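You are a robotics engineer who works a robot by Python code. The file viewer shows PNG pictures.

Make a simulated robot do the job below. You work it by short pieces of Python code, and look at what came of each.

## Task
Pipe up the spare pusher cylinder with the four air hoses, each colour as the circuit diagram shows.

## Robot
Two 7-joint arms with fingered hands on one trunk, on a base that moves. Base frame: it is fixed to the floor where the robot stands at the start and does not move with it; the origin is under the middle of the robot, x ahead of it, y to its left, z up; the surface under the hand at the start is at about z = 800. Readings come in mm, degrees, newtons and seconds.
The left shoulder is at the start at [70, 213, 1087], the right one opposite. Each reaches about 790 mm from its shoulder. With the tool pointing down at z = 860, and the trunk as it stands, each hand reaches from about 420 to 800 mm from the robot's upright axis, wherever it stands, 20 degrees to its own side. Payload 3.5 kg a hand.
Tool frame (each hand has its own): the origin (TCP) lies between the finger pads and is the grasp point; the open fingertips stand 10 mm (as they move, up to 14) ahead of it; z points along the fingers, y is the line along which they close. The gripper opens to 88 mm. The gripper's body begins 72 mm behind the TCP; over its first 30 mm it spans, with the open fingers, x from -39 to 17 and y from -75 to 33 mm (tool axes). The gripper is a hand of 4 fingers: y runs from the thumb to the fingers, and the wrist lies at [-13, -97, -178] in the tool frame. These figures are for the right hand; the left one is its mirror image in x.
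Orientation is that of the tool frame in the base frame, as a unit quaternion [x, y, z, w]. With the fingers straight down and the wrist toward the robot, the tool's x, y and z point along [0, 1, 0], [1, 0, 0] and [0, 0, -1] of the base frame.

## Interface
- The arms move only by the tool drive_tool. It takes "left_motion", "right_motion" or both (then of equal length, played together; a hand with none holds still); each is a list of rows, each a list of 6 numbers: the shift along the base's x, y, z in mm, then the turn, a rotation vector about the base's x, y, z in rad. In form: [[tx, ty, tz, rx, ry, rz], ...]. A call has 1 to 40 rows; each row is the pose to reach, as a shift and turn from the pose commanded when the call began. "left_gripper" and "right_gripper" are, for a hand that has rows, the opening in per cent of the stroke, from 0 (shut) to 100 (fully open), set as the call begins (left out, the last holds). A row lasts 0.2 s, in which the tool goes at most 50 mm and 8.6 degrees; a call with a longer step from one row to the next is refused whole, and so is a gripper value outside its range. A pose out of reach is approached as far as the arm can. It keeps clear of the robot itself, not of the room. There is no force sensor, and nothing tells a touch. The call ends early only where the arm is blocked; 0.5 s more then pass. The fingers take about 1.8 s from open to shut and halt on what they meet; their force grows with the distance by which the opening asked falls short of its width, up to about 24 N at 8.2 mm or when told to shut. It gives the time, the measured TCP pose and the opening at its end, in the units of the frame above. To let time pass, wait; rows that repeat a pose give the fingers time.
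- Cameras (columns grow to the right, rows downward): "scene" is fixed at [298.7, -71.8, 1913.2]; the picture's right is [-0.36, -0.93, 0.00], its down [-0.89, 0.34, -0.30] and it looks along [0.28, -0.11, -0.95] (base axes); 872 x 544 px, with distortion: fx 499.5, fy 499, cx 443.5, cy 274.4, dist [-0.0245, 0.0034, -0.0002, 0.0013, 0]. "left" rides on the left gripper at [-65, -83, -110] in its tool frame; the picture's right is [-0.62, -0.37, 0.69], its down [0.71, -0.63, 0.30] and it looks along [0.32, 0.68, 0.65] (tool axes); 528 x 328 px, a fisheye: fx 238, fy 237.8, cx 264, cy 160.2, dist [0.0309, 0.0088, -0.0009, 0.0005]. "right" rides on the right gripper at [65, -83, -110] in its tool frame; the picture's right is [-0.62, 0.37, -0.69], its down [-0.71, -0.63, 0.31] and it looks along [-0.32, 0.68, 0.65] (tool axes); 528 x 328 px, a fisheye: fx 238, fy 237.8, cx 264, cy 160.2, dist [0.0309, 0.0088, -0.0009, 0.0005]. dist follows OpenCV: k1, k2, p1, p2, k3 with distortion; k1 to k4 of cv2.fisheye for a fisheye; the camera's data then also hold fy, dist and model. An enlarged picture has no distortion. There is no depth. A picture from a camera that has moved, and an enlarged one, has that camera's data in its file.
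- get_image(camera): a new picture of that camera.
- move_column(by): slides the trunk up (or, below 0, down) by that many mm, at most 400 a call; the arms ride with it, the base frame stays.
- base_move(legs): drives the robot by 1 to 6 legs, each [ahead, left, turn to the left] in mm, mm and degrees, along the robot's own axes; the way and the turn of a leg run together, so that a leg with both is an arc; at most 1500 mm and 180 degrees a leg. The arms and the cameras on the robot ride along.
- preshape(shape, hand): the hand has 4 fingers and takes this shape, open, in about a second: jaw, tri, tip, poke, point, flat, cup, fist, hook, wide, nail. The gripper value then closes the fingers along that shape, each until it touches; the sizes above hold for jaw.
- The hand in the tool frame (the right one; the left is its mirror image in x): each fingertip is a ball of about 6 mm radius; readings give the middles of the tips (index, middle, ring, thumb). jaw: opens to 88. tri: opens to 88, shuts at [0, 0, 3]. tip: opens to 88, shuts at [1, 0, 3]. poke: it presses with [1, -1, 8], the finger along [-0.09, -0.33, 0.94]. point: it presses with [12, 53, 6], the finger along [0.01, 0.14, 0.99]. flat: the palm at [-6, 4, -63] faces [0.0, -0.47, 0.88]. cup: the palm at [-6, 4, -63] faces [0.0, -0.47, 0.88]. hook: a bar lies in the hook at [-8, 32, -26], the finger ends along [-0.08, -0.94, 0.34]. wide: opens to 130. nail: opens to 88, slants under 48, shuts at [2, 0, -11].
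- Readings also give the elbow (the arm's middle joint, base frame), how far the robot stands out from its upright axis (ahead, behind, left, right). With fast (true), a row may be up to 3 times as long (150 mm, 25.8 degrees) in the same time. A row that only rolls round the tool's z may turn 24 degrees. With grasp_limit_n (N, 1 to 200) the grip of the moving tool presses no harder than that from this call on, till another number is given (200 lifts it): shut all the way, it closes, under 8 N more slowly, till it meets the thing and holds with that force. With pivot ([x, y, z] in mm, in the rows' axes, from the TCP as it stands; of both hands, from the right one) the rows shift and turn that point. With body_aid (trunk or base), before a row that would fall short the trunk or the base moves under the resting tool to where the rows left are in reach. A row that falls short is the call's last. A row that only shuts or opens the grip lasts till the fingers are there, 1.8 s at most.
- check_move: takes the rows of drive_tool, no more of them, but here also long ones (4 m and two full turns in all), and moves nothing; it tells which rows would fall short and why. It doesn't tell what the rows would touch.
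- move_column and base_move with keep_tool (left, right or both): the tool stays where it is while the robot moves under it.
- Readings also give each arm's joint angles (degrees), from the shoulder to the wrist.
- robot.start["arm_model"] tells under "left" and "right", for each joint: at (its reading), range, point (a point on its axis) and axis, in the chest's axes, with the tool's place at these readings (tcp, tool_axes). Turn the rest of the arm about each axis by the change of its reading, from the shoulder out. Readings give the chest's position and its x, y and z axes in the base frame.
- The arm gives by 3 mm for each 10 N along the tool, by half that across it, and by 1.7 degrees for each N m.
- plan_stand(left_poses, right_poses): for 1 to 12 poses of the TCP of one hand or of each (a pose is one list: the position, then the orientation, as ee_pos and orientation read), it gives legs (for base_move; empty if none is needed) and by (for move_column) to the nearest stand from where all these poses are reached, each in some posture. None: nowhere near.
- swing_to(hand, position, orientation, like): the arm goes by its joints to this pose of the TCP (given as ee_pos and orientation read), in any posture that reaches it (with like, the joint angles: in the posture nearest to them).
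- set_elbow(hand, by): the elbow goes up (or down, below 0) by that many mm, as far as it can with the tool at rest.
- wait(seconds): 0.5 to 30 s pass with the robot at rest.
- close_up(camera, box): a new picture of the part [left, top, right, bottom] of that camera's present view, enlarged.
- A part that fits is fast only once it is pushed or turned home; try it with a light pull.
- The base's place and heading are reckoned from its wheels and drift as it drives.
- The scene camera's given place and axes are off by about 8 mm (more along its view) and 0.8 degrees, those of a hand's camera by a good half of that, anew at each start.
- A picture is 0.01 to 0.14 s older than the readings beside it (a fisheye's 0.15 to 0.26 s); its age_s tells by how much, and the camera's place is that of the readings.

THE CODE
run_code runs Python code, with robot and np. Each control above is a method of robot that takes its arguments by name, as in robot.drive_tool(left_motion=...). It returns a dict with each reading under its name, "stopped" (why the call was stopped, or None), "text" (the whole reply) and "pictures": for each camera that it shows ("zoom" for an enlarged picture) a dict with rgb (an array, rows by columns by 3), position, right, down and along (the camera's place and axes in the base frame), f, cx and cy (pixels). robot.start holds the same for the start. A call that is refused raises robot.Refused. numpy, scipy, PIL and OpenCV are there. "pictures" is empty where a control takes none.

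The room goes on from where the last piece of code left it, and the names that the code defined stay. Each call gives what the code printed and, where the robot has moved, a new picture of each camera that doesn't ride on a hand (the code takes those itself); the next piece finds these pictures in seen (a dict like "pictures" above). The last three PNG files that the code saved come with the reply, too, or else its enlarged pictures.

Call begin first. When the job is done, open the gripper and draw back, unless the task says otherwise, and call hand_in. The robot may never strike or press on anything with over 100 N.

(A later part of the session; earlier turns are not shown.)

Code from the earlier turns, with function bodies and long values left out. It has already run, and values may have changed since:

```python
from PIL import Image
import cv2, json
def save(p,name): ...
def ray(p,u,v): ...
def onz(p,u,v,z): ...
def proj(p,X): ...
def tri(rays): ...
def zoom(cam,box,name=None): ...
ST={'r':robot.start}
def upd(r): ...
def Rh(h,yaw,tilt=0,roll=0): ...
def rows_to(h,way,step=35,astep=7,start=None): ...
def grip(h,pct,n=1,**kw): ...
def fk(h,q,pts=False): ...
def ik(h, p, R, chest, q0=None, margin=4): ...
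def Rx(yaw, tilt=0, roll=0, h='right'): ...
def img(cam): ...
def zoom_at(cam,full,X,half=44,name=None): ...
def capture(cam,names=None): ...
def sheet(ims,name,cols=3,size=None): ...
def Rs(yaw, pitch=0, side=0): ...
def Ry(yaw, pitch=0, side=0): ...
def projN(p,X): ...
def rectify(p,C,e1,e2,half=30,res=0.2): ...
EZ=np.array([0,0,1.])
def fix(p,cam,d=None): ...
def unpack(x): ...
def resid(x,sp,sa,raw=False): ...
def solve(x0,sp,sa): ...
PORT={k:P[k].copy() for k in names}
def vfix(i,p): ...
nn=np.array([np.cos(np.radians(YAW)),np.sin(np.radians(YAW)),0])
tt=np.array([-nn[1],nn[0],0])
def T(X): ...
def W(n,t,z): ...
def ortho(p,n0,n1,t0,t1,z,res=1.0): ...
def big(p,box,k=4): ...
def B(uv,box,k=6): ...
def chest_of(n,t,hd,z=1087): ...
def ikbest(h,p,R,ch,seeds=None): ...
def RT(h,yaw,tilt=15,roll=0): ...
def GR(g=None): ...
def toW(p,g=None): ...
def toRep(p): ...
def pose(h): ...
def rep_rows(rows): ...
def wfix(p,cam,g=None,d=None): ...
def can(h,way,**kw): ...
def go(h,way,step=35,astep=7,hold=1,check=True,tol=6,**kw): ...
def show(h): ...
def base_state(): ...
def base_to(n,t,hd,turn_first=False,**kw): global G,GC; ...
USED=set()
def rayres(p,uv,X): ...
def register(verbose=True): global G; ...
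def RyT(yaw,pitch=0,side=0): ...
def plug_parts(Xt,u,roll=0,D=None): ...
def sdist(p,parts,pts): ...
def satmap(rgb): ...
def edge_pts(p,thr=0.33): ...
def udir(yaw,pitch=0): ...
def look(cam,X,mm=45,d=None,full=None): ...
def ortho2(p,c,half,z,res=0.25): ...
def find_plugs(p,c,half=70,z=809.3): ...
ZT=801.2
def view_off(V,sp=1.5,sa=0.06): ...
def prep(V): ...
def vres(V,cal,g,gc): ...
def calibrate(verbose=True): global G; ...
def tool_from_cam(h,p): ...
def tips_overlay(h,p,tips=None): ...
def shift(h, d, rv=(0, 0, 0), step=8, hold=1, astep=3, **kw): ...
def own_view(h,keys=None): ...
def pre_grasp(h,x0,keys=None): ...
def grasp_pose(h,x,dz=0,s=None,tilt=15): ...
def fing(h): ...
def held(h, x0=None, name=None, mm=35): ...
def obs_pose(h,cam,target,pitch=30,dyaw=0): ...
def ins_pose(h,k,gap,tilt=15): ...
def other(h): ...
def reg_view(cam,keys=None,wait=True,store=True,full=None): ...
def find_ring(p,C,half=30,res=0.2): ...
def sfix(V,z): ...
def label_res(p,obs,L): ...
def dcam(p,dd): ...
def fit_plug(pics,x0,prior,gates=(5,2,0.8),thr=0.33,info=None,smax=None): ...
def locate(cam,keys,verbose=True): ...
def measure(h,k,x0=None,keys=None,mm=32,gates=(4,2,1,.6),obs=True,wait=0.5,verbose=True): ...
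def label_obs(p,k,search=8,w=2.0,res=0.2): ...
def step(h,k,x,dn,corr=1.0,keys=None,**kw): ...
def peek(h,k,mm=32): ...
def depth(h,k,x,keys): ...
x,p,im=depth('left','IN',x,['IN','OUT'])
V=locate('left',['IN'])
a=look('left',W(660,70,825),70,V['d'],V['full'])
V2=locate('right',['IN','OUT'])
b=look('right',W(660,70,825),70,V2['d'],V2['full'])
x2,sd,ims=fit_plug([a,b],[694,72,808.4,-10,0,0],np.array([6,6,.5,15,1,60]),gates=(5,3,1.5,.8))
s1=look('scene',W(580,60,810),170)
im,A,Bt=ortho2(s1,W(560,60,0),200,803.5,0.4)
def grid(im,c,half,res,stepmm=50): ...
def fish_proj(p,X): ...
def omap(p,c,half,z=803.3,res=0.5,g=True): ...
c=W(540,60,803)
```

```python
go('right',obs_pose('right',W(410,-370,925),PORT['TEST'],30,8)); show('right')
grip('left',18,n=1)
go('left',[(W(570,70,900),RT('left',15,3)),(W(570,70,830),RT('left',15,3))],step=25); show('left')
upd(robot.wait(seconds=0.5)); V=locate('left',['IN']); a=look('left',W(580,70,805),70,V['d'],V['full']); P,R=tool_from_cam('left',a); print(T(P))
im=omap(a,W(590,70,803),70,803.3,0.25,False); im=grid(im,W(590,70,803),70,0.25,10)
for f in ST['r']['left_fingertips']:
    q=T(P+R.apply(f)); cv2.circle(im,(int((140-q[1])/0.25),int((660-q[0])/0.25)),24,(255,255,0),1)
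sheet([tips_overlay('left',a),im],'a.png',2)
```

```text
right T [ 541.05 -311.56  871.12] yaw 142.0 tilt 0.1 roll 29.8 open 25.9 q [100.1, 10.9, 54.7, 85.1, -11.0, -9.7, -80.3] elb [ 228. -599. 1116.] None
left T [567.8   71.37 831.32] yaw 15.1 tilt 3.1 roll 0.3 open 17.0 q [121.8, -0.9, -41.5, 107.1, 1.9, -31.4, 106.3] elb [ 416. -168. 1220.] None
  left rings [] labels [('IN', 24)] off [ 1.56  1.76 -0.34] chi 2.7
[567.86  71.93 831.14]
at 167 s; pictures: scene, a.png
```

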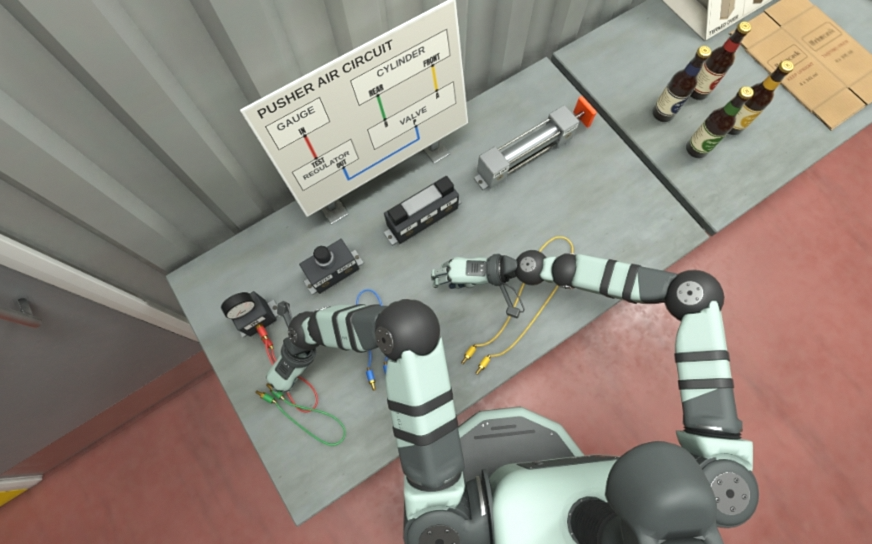

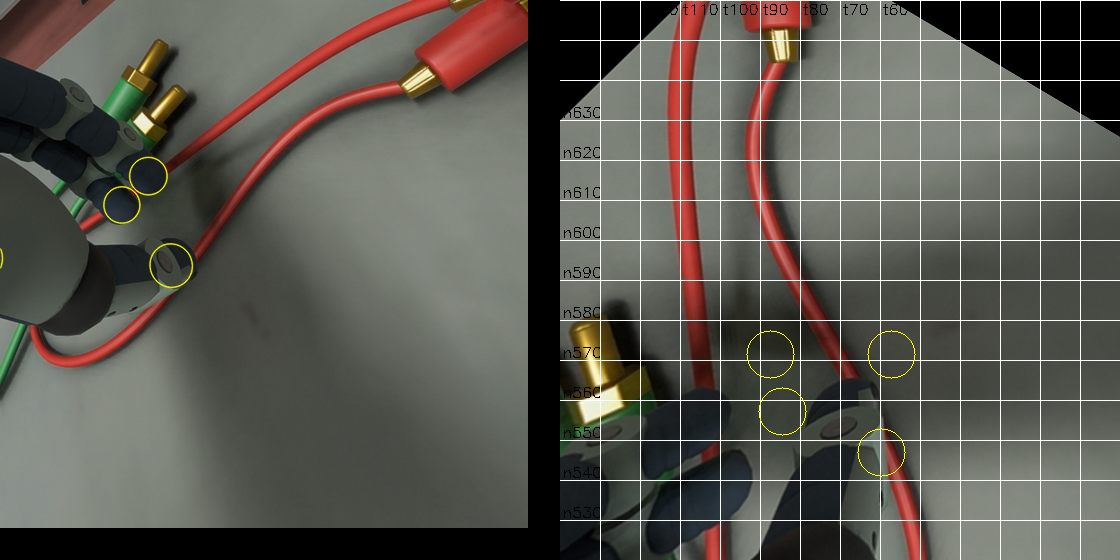

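```python
shift('left',[-1,-4,0],step=4)
shift('left',[0,0,811.5-831.14],step=5)
upd(robot.wait(seconds=0.5)); a=look('left',W(590,70,805),80); ims=[tips_overlay('left',a)]; show('left')
shift('left',[-8,-35,0],rv=np.radians(-12)*EZ,step=6,astep=2); upd(robot.wait(seconds=0.5)); ims.append(look('left',W(600,50,805),100)['rgb'])
shift('left',[-4,-40,0],rv=np.radians(-15)*EZ,step=6,astep=2); upd(robot.wait(seconds=1)); ims.append(look('left',W(600,20,805),110)['rgb']); show('left')
sheet(ims,'a.png',3)
```

```text
left T [569.8   65.61 810.32] yaw 15.1 tilt 3.1 roll 0.3 open 17.0 q [119.2, -0.1, -39.5, 105.8, 2.5, -30.2, 108.2] elb [ 426. -168. 1208.] None
left T [557.13  -7.58 810.42] yaw -11.9 tilt 3.1 roll 0.2 open 16.8 q [124.6, -12.0, -31.0, 119.8, 5.7, -11.9, 95.8] elb [ 382. -217. 1228.] None
at 175 s; pictures: scene, a.png
```

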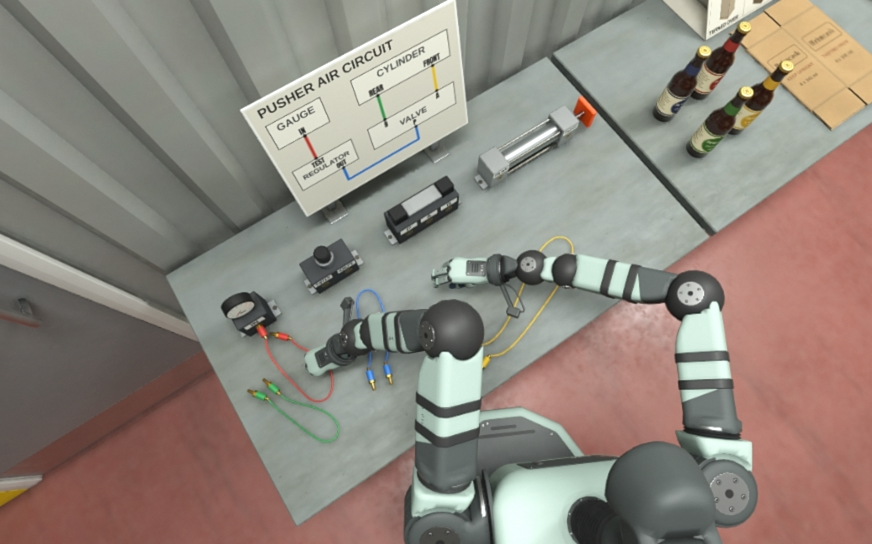

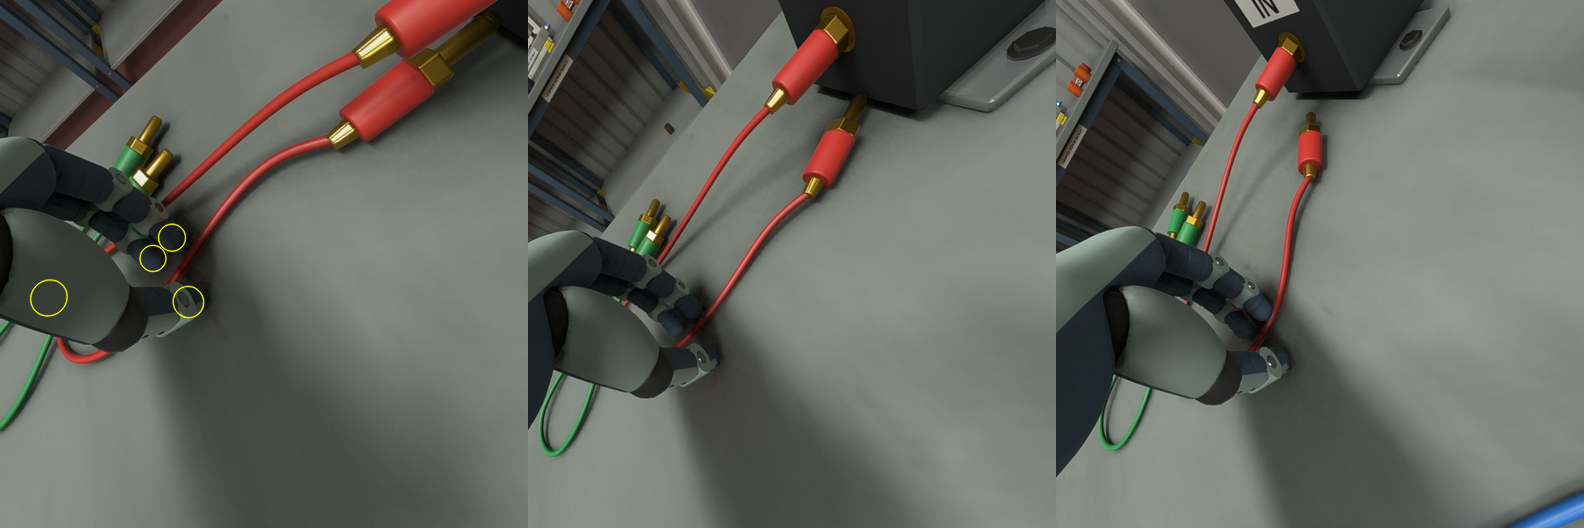

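```python
shift('left',[15,-45,0],rv=np.radians(-5)*EZ,step=6,astep=2); upd(robot.wait(seconds=0.5))
grip('left',30,n=1)
shift('left',[0,0,20],step=5); shift('left',[0,0,50],step=20); upd(robot.wait(seconds=2))
c=W(570,50,803); s1=look('scene',c,190)
sheet([omap(s1,c,180),omap(wfix(img('left'),'left'),c,180)],'a.png',2)
```

```text
at 185 s; pictures: scene, a.png
```

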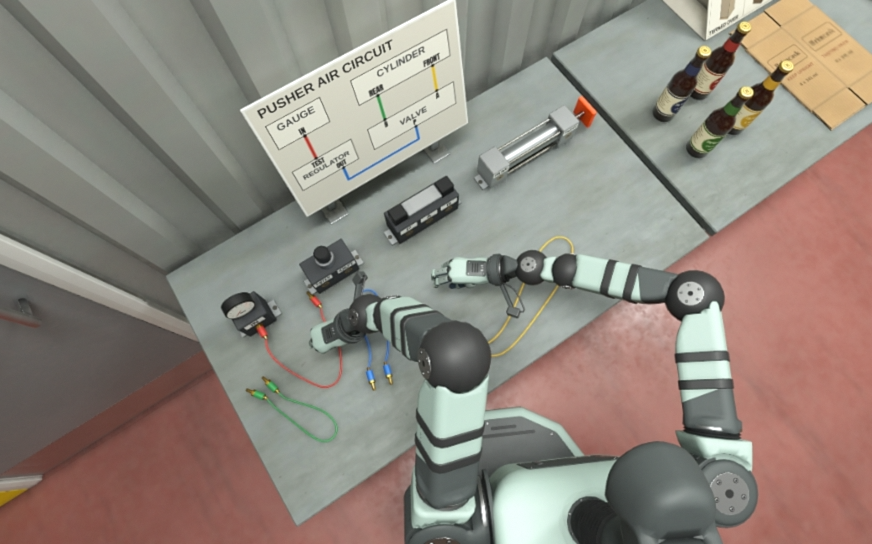

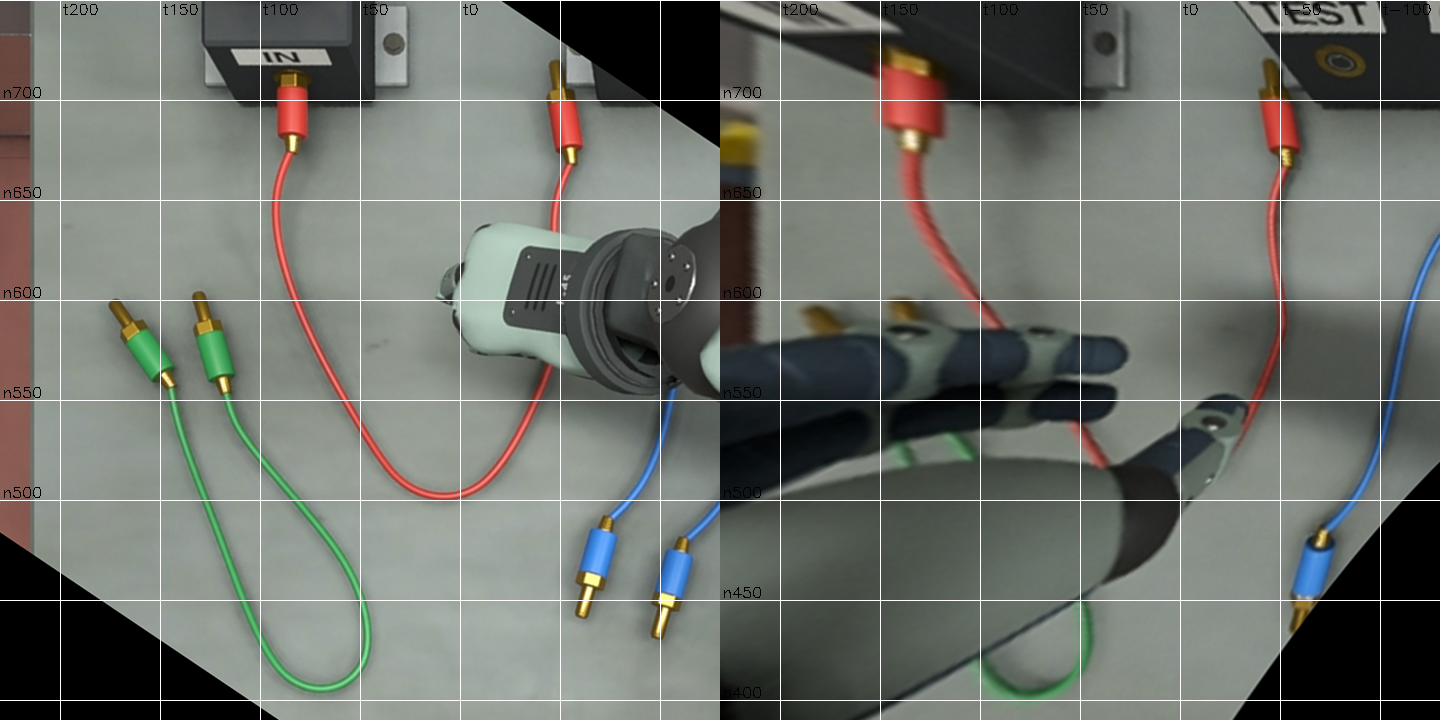

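```python
grip('left',4,n=1)
go('left',[(W(535,5,860),RT('left',0,5)),(W(535,5,825),RT('left',0,5))],step=20); show('left')
upd(robot.wait(seconds=0.5)); V=locate('left',['TEST','IN']); P,R=tool_from_cam('left',wfix(V['full'],'left',None,V['d'])); print(T(P))
shift('left',[0,0,811.8-P[2]],step=5)
shift('left',[-47,0,0],step=6); upd(robot.wait(seconds=0.5)); show('left')
shift('left',[4,0,0]); shift('left',[0,0,20],step=5); shift('left',[0,0,50],step=20); upd(robot.wait(seconds=3))
c=W(570,30,803); s1=look('scene',c,190)
sheet([omap(s1,c,180),omap(wfix(img('left'),'left'),c,180)],'a.png',2)
```

```text
left T [535.91   2.53 826.42] yaw -0.1 tilt 5.0 roll -0.1 open 3.2 q [132.0, -3.0, -21.7, 122.1, 19.8, -16.8, 100.9] elb [ 387. -176. 1258.] None
  left rings [] labels [] off [0. 0. 0.] chi 0.0
[532.96   3.5  825.46]
left T [489.45   1.72 812.12] yaw -0.1 tilt 5.0 roll -0.1 open 3.1 q [132.1, -4.3, -18.7, 131.7, 20.3, -9.2, 106.7] elb [ 385. -182. 1257.] None
at 198 s; pictures: scene, a.png
```

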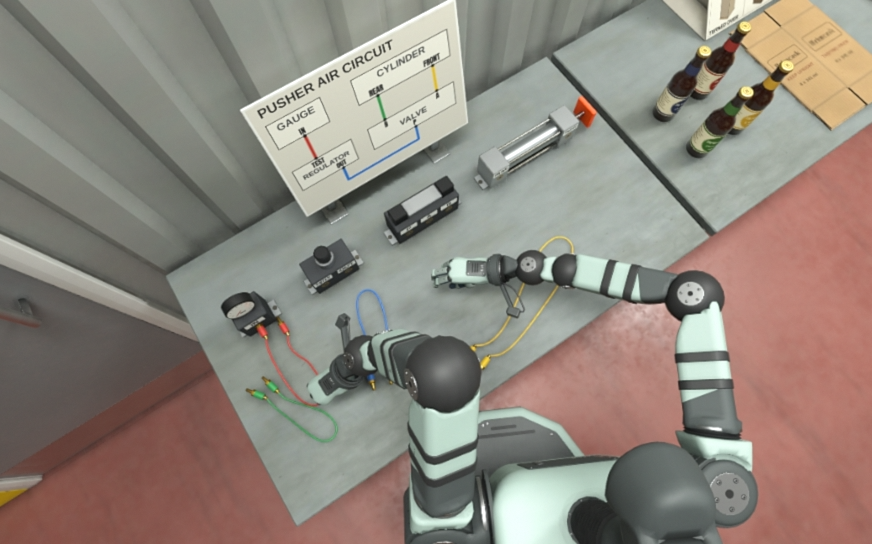

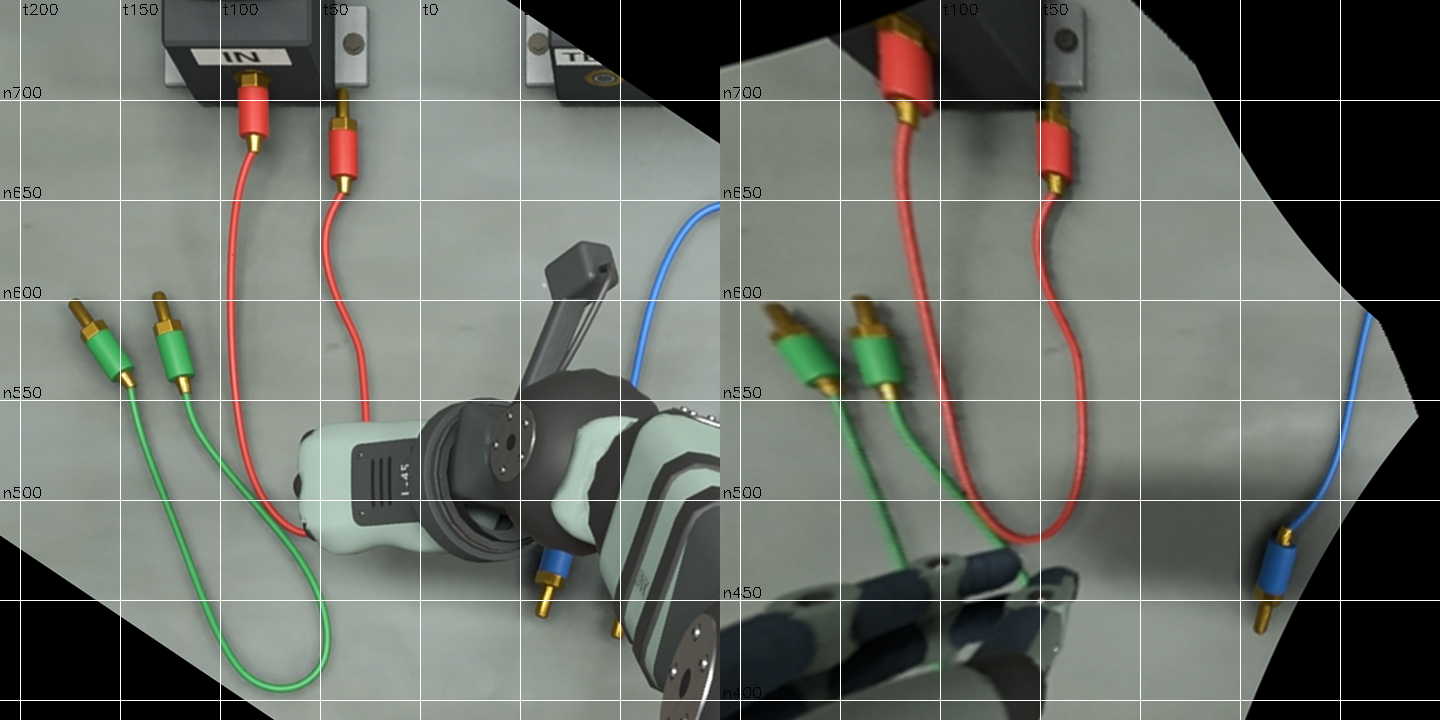

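```python
grip('left',30,n=1)
go('left',[(W(622,40,880),RT('left',0,15)),(W(622,40,835),RT('left',0,15))],step=25); show('left')
upd(robot.wait(seconds=0.5)); V=locate('left',['IN']); a=look('left',W(650,40,808),70,V['d'],V['full']); P,R=tool_from_cam('left',a); print(T(P))
def fmap(h,a,c,half=70,z=805):
    P,R=tool_from_cam(h,a); im=grid(omap(a,c,half,z,0.25,False),c,half,0.25,20); ct=T(c)
    for f in [ST['r'][h+'_fingertips'][i] for i in (0,1,3)]:
        q=T(P+R.apply(f)); cv2.circle(im,(int((ct[1]+half-q[1])/0.25),int((ct[0]+half-q[0])/0.25)),24,(255,255,0),1)
    return im
sheet([tips_overlay('left',a),fmap('left',a,W(650,40,805))],'a.png',2)
```

```text
left T [622.66  39.71 837.32] yaw 0.1 tilt 15.0 roll -0.0 open 24.8 q [128.6, 4.6, -26.7, 109.2, 21.3, -12.6, 97.5] elb [ 416. -142. 1249.] None
  left rings [] labels [('IN', 24)] off [2.42 0.59 1.31] chi 3.6
[621.23  42.03 836.18]
at 203 s; pictures: scene, a.png
```

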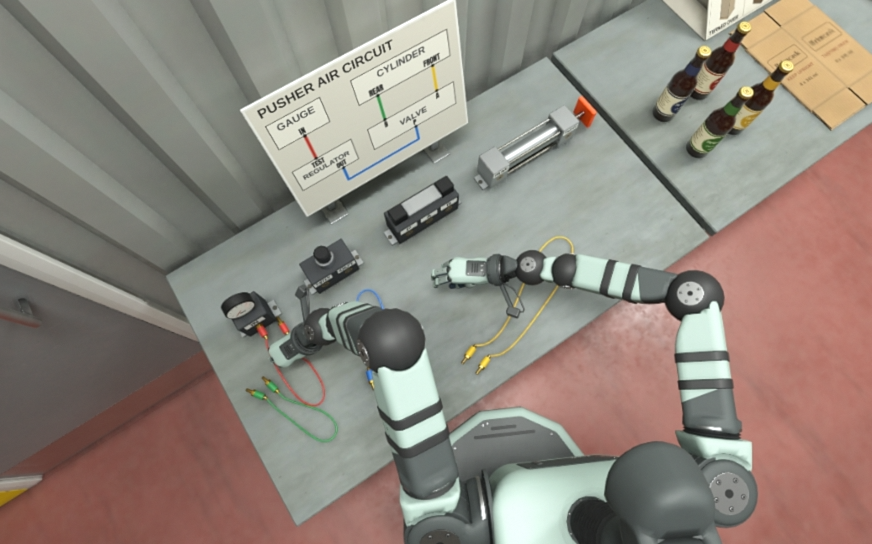

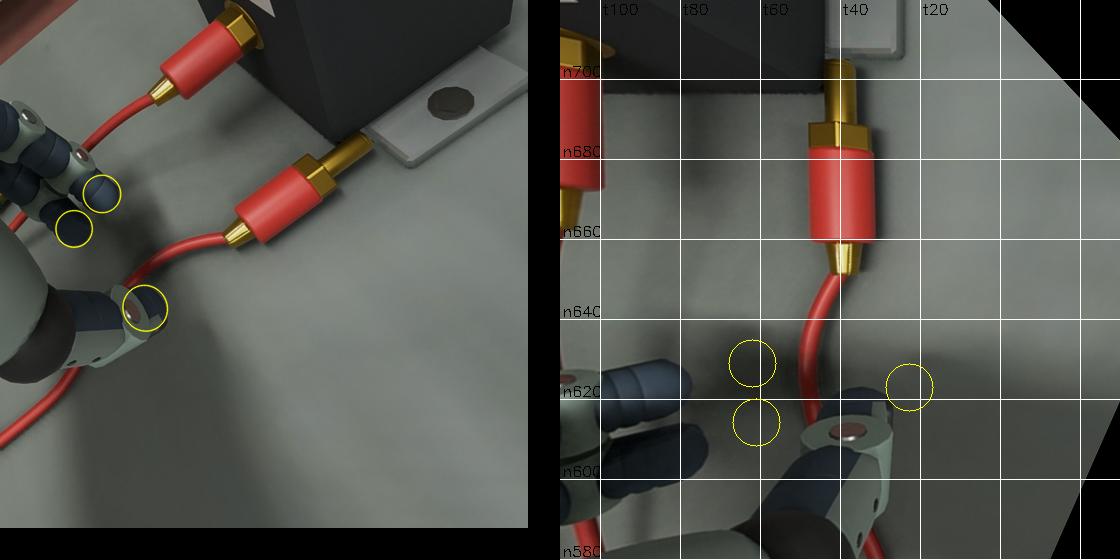

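```python
shift('left',[0,0,30],step=15); grip('left',4,n=1)
go('left',[(W(515,52,860),RT('left',0,5)),(W(515,52,828),RT('left',0,5))],step=25); show('left')
upd(robot.wait(seconds=0.5)); V=locate('left',['IN']); a=look('left',W(510,52,805),70,V['d'],V['full']); P,R=tool_from_cam('left',a); print(T(P))
sheet([tips_overlay('left',a),fmap('left',a,W(510,52,805),z=803.3)],'a.png',2)
```

```text
left T [518.01  52.25 827.12] yaw -0.0 tilt 5.1 roll -0.2 open 3.8 q [133.3, 2.2, -27.5, 126.9, 19.1, -8.7, 95.7] elb [ 396. -146. 1264.] None
  left rings [] labels [] off [0. 0. 0.] chi 0.0
[513.75  49.48 827.39]
at 207 s; pictures: scene, a.png
```

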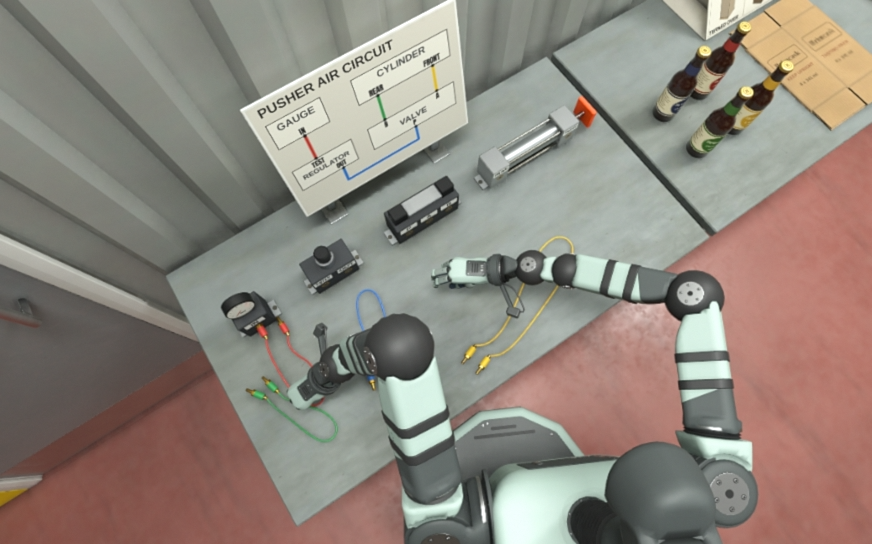

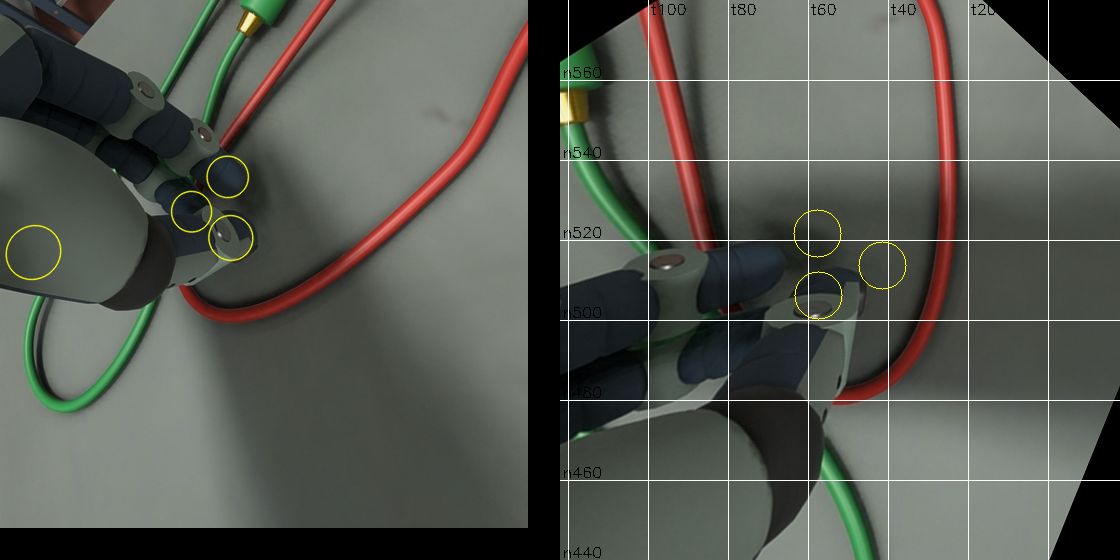

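```python
shift('left',[0,0,811.8-827.3],step=5)
shift('left',[-20,-15,0],step=6);shift('left',[-30,-25,0],step=6); upd(robot.wait(seconds=1.5)); show('left')
c=W(570,30,803); s0=look('scene',c,190)
shift('left',[4,2,0]); shift('left',[0,0,20],step=5); shift('left',[0,0,50],step=20); upd(robot.wait(seconds=3))
s1=look('scene',c,190)
sheet([omap(s0,c,180),omap(s1,c,180)],'a.png',2)
```

```text
left T [467.77  10.7  812.42] yaw -0.1 tilt 5.5 roll -0.0 open 3.3 q [132.5, -3.9, -18.5, 136.5, 20.7, -4.4, 108.2] elb [ 385. -182. 1261.] None
at 220 s; pictures: scene, a.png
```

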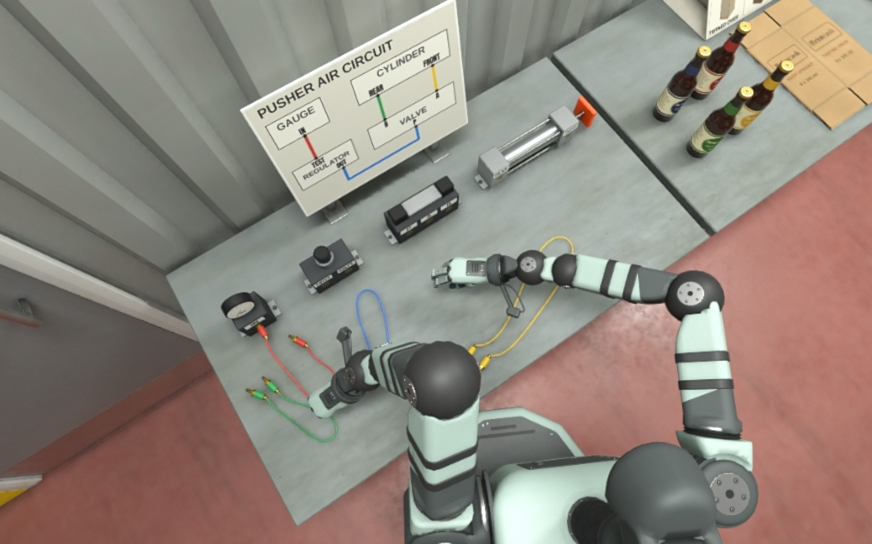

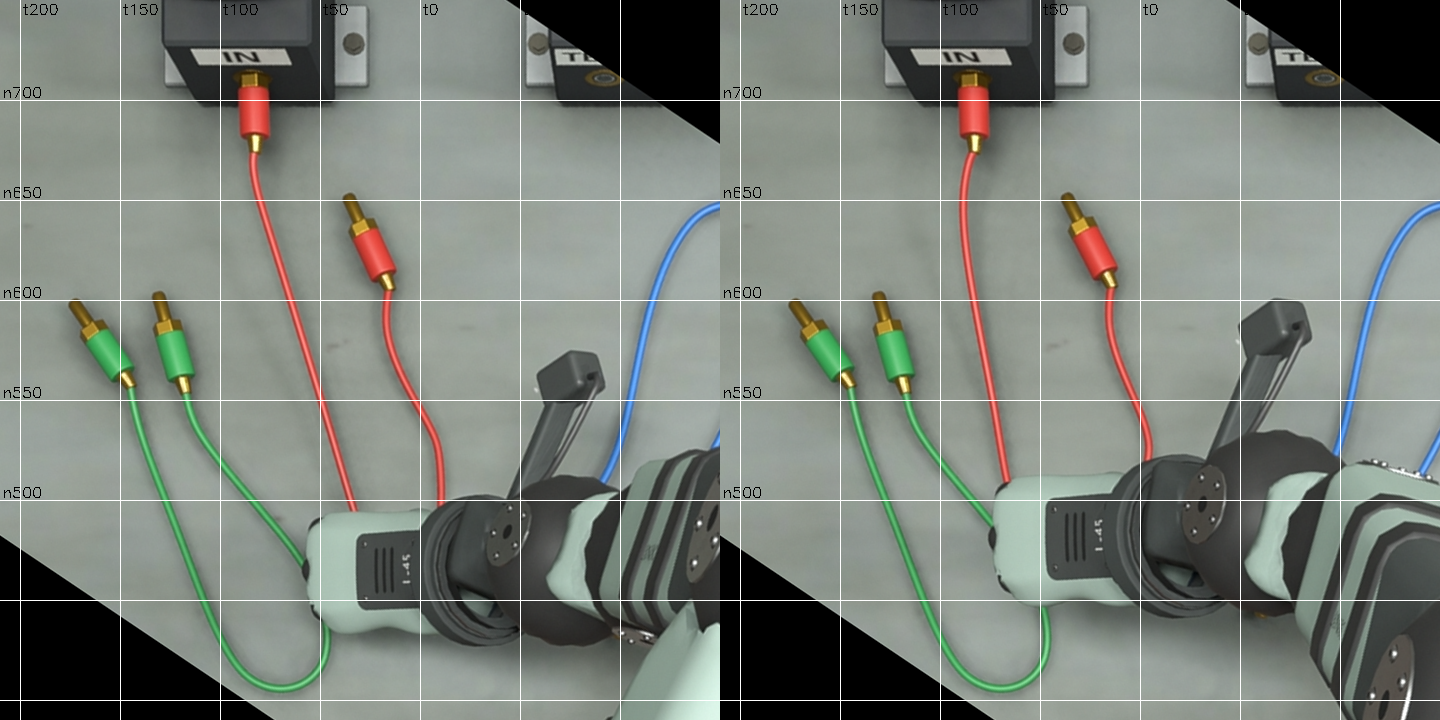

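```python
GS=33.0
def near_keys(X,n=2): return sorted(PORT,key=lambda k:np.linalg.norm(PORT[k]-X))[:n]
def pre_grasp(h,x0,keys=None):
    upd(robot.wait(seconds=0.5))
    V=locate(h,keys or near_keys(W(*x0[:3])))
    pa=look(h,W(*x0[:3])-25*udir(x0[3]),50,V['d'],V['full'])
    if not V['ok']:
        P,R=tool_from_cam(h,pa); pa['position']=pa['position']+0.5*(pose(h)[0]-P)
    x0=np.array(x0[:6],float); x0[2]=ZT+7.2; x0[4]=0
    x,sd,ims=fit_plug([pa],x0,np.array([4,4,.5,4,.7,60]),gates=(4,2,1,.6))
    P,R=tool_from_cam(h,pa); p,Rg=grasp_pose(h,x)
    d=T(p-P); rv=(Rg*R.inv()).as_rotvec(); print('plug',x,'tool',T(P),'shift',d,'turn',np.degrees(T(rv)))
    pa['rgb']=ims[0]
    return x,d,rv,tips_overlay(h,pa)
def scene_plugs(c,half=70):
    p=look('scene',c,half*1.5); out=[]
    for x0 in find_plugs(p,c,half,808.4):
        x,sd,im=fit_plug([p],x0,np.array([5,5,.2,5,.3,60]),gates=(3,1.5,.8)); out.append(x); print('scene plug',x)
    return out
x=scene_plugs(W(625,25,808),45)[0]
grip('left',30,n=1)
go('left',[grasp_pose('left',x,70),grasp_pose('left',x,22)],step=20); show('left')
x,d,rv,im=pre_grasp('left',x)
shift('left',d+[0,0,4],rv,step=6)
x,d,rv,im2=pre_grasp('left',x)
sheet([im,im2],'a.png',2)
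```

```text
scene plug [650.87  36.69 808.39  27.16   0.09 -14.12]
left T [624.28  20.61 836.32] yaw 26.9 tilt 14.8 roll 0.1 open 25.7 q [122.8, 4.0, -22.7, 93.7, 27.4, -40.7, 115.8] elb [ 425. -153. 1219.] None
  left rings [] labels [] off [0. 0. 0.] chi 0.0
plug [649.57  35.77 808.46  28.04  -0.06  -2.36] tool [622.7   19.75 836.27] shift [ -2.26   0.51 -23.87] turn [ 0.04 -0.29  1.08]
  left rings [] labels [('IN', 24)] off [1.97 1.12 0.19] chi 3.8
plug [650.34  36.46 808.63  28.27  -0.07  -9.47] tool [621.37  22.01 815.22] shift [-0.09 -1.18 -2.82] turn [-0.11  0.15  0.37]
at 225 s; pictures: scene, a.png
```

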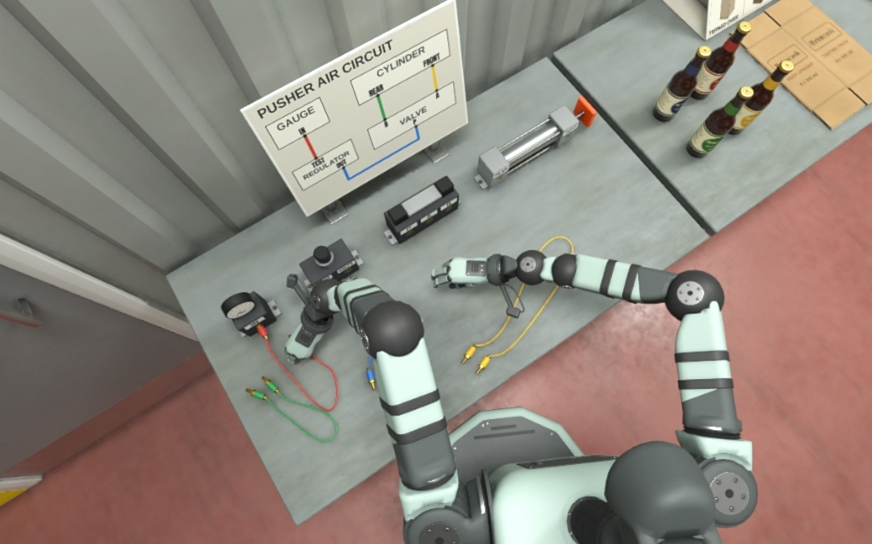

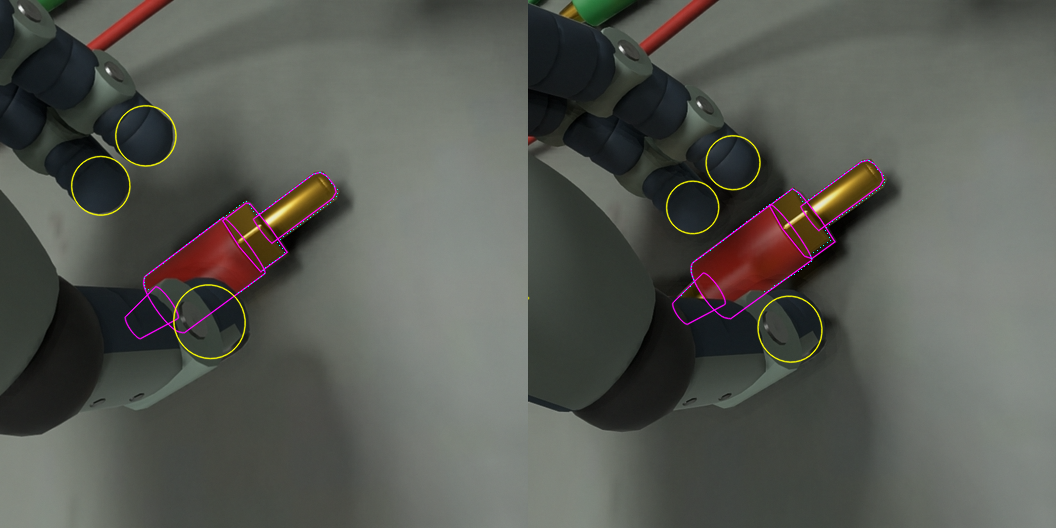

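```python
def close_lift(h,d,up=35):
    shift(h,d,step=3)
    grip(h,0,n=2,grasp_limit_n=7); upd(robot.wait(seconds=0.7)); fing(h); i1=tips_overlay(h,held(h))
    grip(h,0,n=1,grasp_limit_n=9)
    shift(h,[0,0,12],step=4,hold=0); shift(h,[0,0,up-12],step=10); upd(robot.wait(seconds=0.5)); fing(h); i2=tips_overlay(h,held(h))
    return [i1,i2]
def ins_pose(h,k,gap,tilt=15):
    return PORT[k]-(gap+GS)*nn+4.3*EZ+(2.0*tt if h=='left' else -2.0*tt),RT(h,0,tilt)
im0=close_lift('left',d)
way=[(W(620,-50,848),RT('left',10)),ins_pose('left','TEST',25)]
go('left',way,step=15,astep=4); show('left')
x,pics,ims,Vs=measure('left','TEST',keys=['TEST','OUT'])
sheet(im0+[Vs[1]['full']['rgb']]+ims,'a.png',3)
```

```text
228.6 9.3 [[-7.1, 10.1, 3.6], [7.9, 11.2, 3.6], [21.3, -5.4, -53.7], [-0.8, -12.2, 1.8]]
231.5 9.2 [[-7.1, 10.1, 3.6], [7.0, 9.7, 2.5], [21.1, -3.1, -54.8], [-0.4, -10.3, 2.2]]
left T [637.53 -91.07 846.32] yaw -0.0 tilt 14.8 roll -0.1 open 9.2 q [126.3, -9.6, -16.6, 99.9, 23.8, -30.3, 108.0] elb [ 384. -211. 1234.] None
  left rings [] labels [('TEST', 20)] off [1.62 0.94 0.18] chi 1.8
  right rings ['TEST', 'OUT'] labels [('TEST', 20), ('OUT', 24)] off [-2.42  0.37 -0.82] chi 6.0
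tip-port [-26.11   1.79   0.1 ] sd [0.16 0.21 0.1 ] yaw,pitch [ 0.26 -0.04] tool [636.6  -90.73 845.45] in hand [-31.26  -0.89  12.76]
at 235 s; pictures: scene, a.png
```

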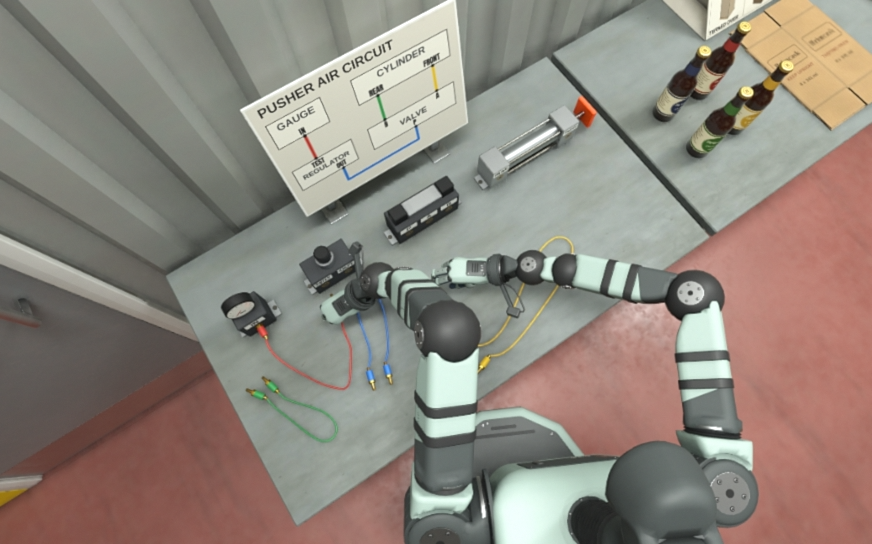

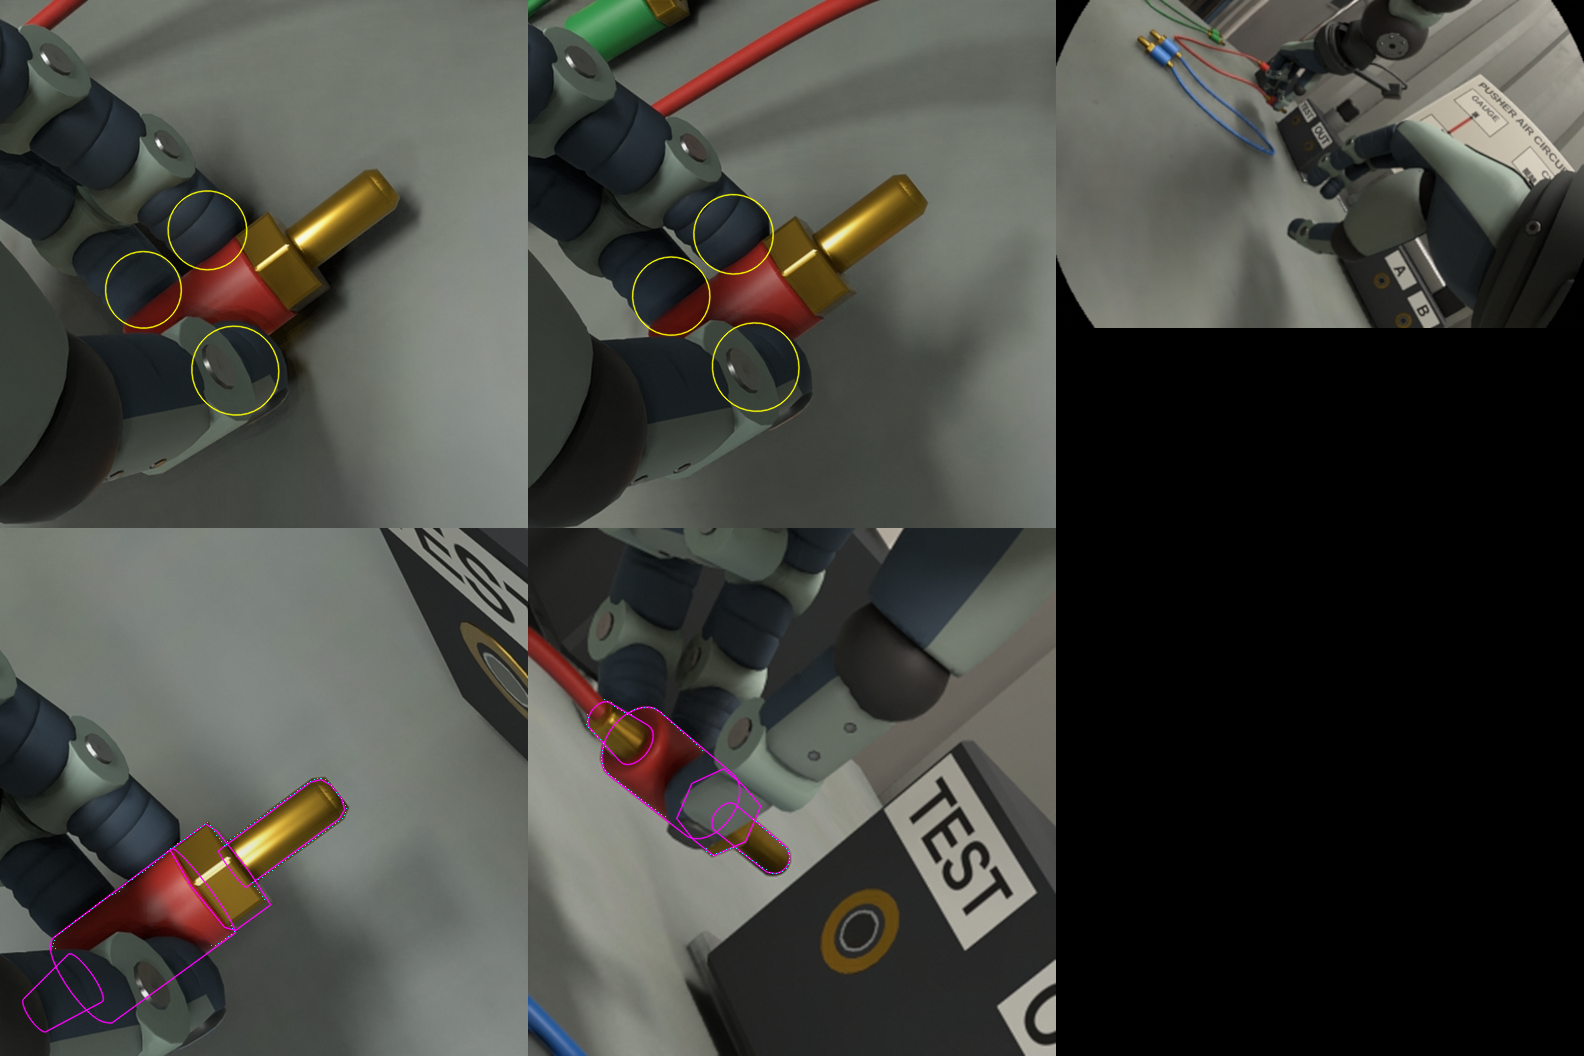

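```python
def approach(h,k,x,keys,stops=(-14,-7),tol=0.45):
    out=None
    for s in stops:
        x,pics,ims,Vs=step(h,k,x,s-(x[0]-T(PORT[k])[0]),keys=keys)
    for i in range(3):
        e=x[:3]-T(PORT[k])
        if np.hypot(e[1],e[2])<tol or not all(V['ok'] for V in Vs): break
        x,pics,ims,Vs=step(h,k,x,0.3,corr=0.9,keys=keys)
    return x,ims,Vs
x,ims,Vs=approach('left','TEST',x,['TEST','OUT'])
sheet(ims+[Vs[1]['full']['rgb']],'a.png',3)
```

```text
left rings [] labels [('TEST', 20)] off [2.09 1.11 0.34] chi 2.9
  right rings ['TEST', 'OUT'] labels [('TEST', 21), ('OUT', 24)] off [-2.53  0.12 -0.79] chi 12.3
tip-port [-14.29   1.57   0.17] sd [0.15 0.22 0.1 ] yaw,pitch [0.59 0.05] tool [648.2  -91.14 845.18] in hand [-31.55  -0.7   12.46]
  left rings [] labels [('TEST', 20)] off [1.1  1.12 0.28] chi 1.8
  right rings ['OUT'] labels [('TEST', 15), ('OUT', 24)] off [-2.46  0.21 -0.79] chi 5.5
tip-port [-6.76 -0.25 -0.49] sd [0.13 0.24 0.12] yaw,pitch [ 0.85 -0.  ] tool [655.69 -92.93 844.33] in hand [-31.65  -0.72  12.26]
  left rings [] labels [('TEST', 20)] off [3.   0.65 0.74] chi 4.6
  right rings ['OUT'] labels [('TEST', 16), ('OUT', 24)] off [-2.49  0.2  -0.8 ] chi 5.8
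tip-port [-6.49 -0.2   0.62] sd [0.13 0.25 0.13] yaw,pitch [ 0.88 -0.05] tool [655.95 -92.67 845.16] in hand [-31.71  -0.91  12.06]
  left rings [] labels [('TEST', 20)] off [2.38 0.32 0.13] chi 3.0
  right rings ['OUT'] labels [('TEST', 15), ('OUT', 24)] off [-2.46  0.21 -0.78] chi 5.5
tip-port [-5.62  0.33  0.06] sd [0.13 0.24 0.13] yaw,pitch [ 1.78 -0.11] tool [656.99 -92.63 844.89] in hand [-31.48  -0.44  12.27]
at 241 s; pictures: scene, a.png
```

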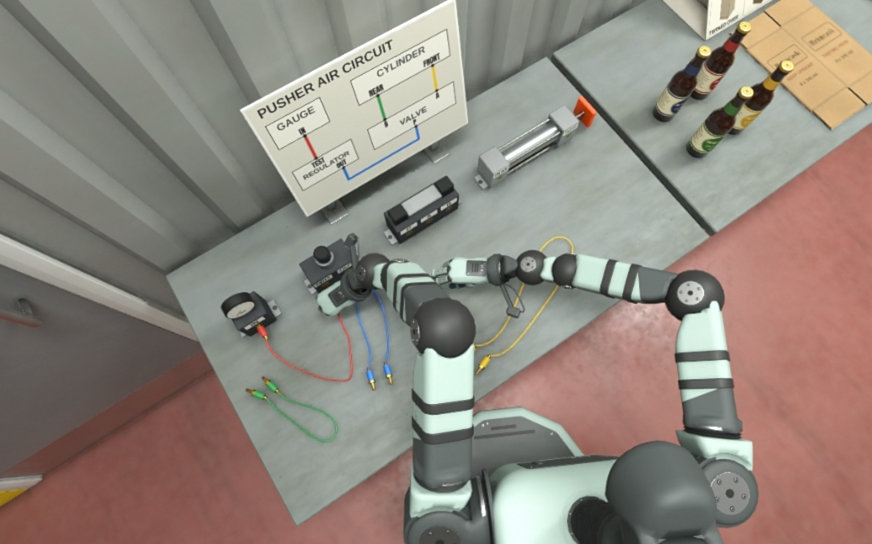

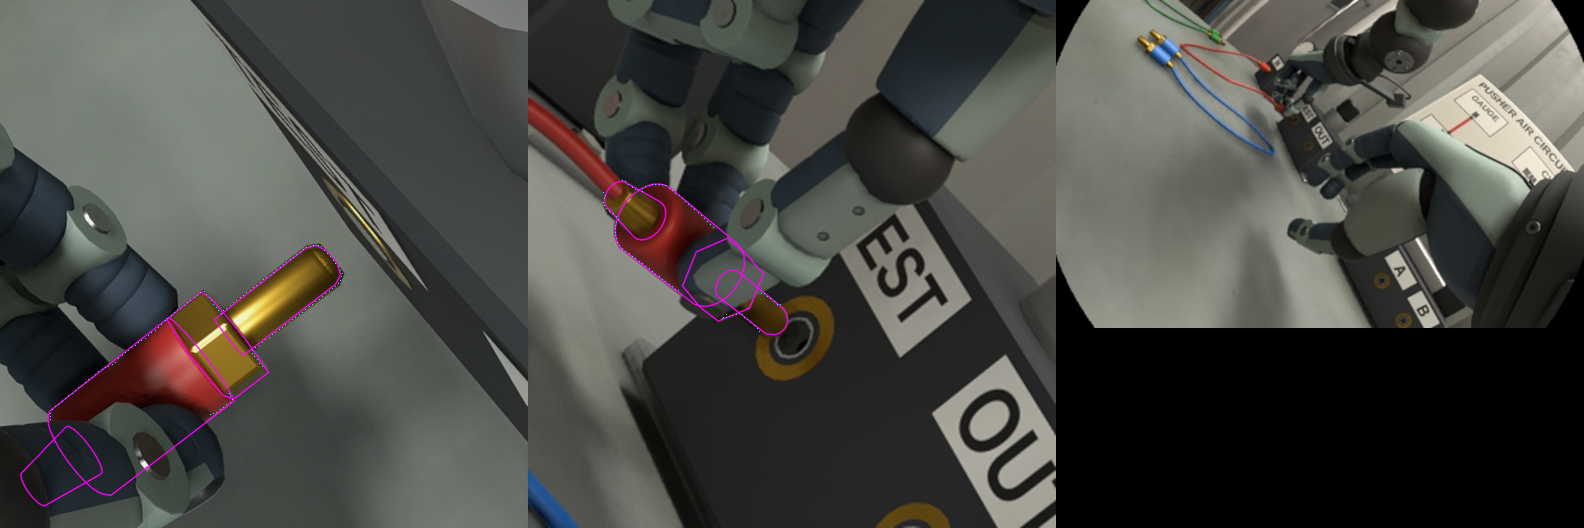

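```python
def enter(h,k,x,keys):
    e=x[:3]-T(PORT[k]); dn=5.5-e[0]
    shift(h,[dn,-0.7*e[1],-0.7*e[2]],step=2); x=x.copy(); x[0]+=dn-0.7
    upd(robot.wait(seconds=0.5)); x,p,im=depth(h,k,x,keys)
    return x,[im,look(h,PORT[k]-15*nn,32)['rgb']]
def push(h,k,x,keys,steps=(5,5,4,3,2.5,2.5)):
    grip(h,0,n=1,grasp_limit_n=13); cmd=5.5; out=[]; prev=x[0]-T(PORT[k])[0]
    for dn in steps:
        shift(h,[dn,0,0],step=1.7); cmd+=dn; x=x.copy(); x[0]=min(x[0]+dn*0.55,T(PORT[k])[0]+15.7)
        upd(robot.wait(seconds=0.5)); x,p,im=depth(h,k,x,keys); out.append(im); dp=x[0]-T(PORT[k])[0]
        if dp>15.0 and prev>15.0: break
        prev=dp
    return x,cmd,out
x,o1=enter('left','TEST',x,['TEST','OUT'])
assert x[0]-T(PORT['TEST'])[0]>3
x,cmd,o2=push('left','TEST',x,['TEST','OUT']); print(cmd)
sheet(o1+o2,'a.png',4,(400,400))
```

```text
depth 4.6 +- 0.19 yaw,pitch [-0.03 -0.28] tool [-27.39  -1.1    4.81] 10.3 [[-7.1, 10.1, 3.6], [8.3, 9.4, 3.1], [21.1, -3.1, -54.8], [-0.1, -11.9, 1.4]]
depth 8.9 +- 0.2 yaw,pitch [-0.01  0.67] tool [-22.57  -1.54   4.71] 9.3 [[-5.9, 9.4, 3.5], [8.3, 9.4, 3.1], [21.1, -3.1, -54.8], [1.2, -10.3, 2.0]]
depth 11.14 +- 0.19 yaw,pitch [-0.01  0.91] tool [-20.57  -1.78   4.41] 9.2 [[-5.9, 9.4, 3.5], [8.3, 9.4, 3.1], [21.1, -3.1, -54.8], [1.2, -10.3, 2.0]]
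depth 11.93 +- 0.2 yaw,pitch [-0.1   0.87] tool [-19.34   0.1    4.61] 8.8 [[-5.9, 9.4, 3.5], [8.3, 9.4, 3.1], [21.1, -3.1, -54.8], [1.0, -10.8, 1.9]]
depth 16.5 +- 0.21 yaw,pitch [-0.02  1.09] tool [-14.28  -1.12   4.31] 8.6 [[-5.9, 9.4, 3.5], [8.3, 9.4, 3.1], [21.1, -3.1, -54.8], [1.0, -10.8, 1.9]]
depth 16.39 +- 0.22 yaw,pitch [-0.15  0.28] tool [-13.83  -0.91   4.71] 7.7 [[-5.9, 9.4, 3.5], [8.3, 9.4, 3.1], [21.1, -3.1, -54.8], [1.0, -10.8, 1.9]]
25.0
at 251 s; pictures: scene, a.png
```

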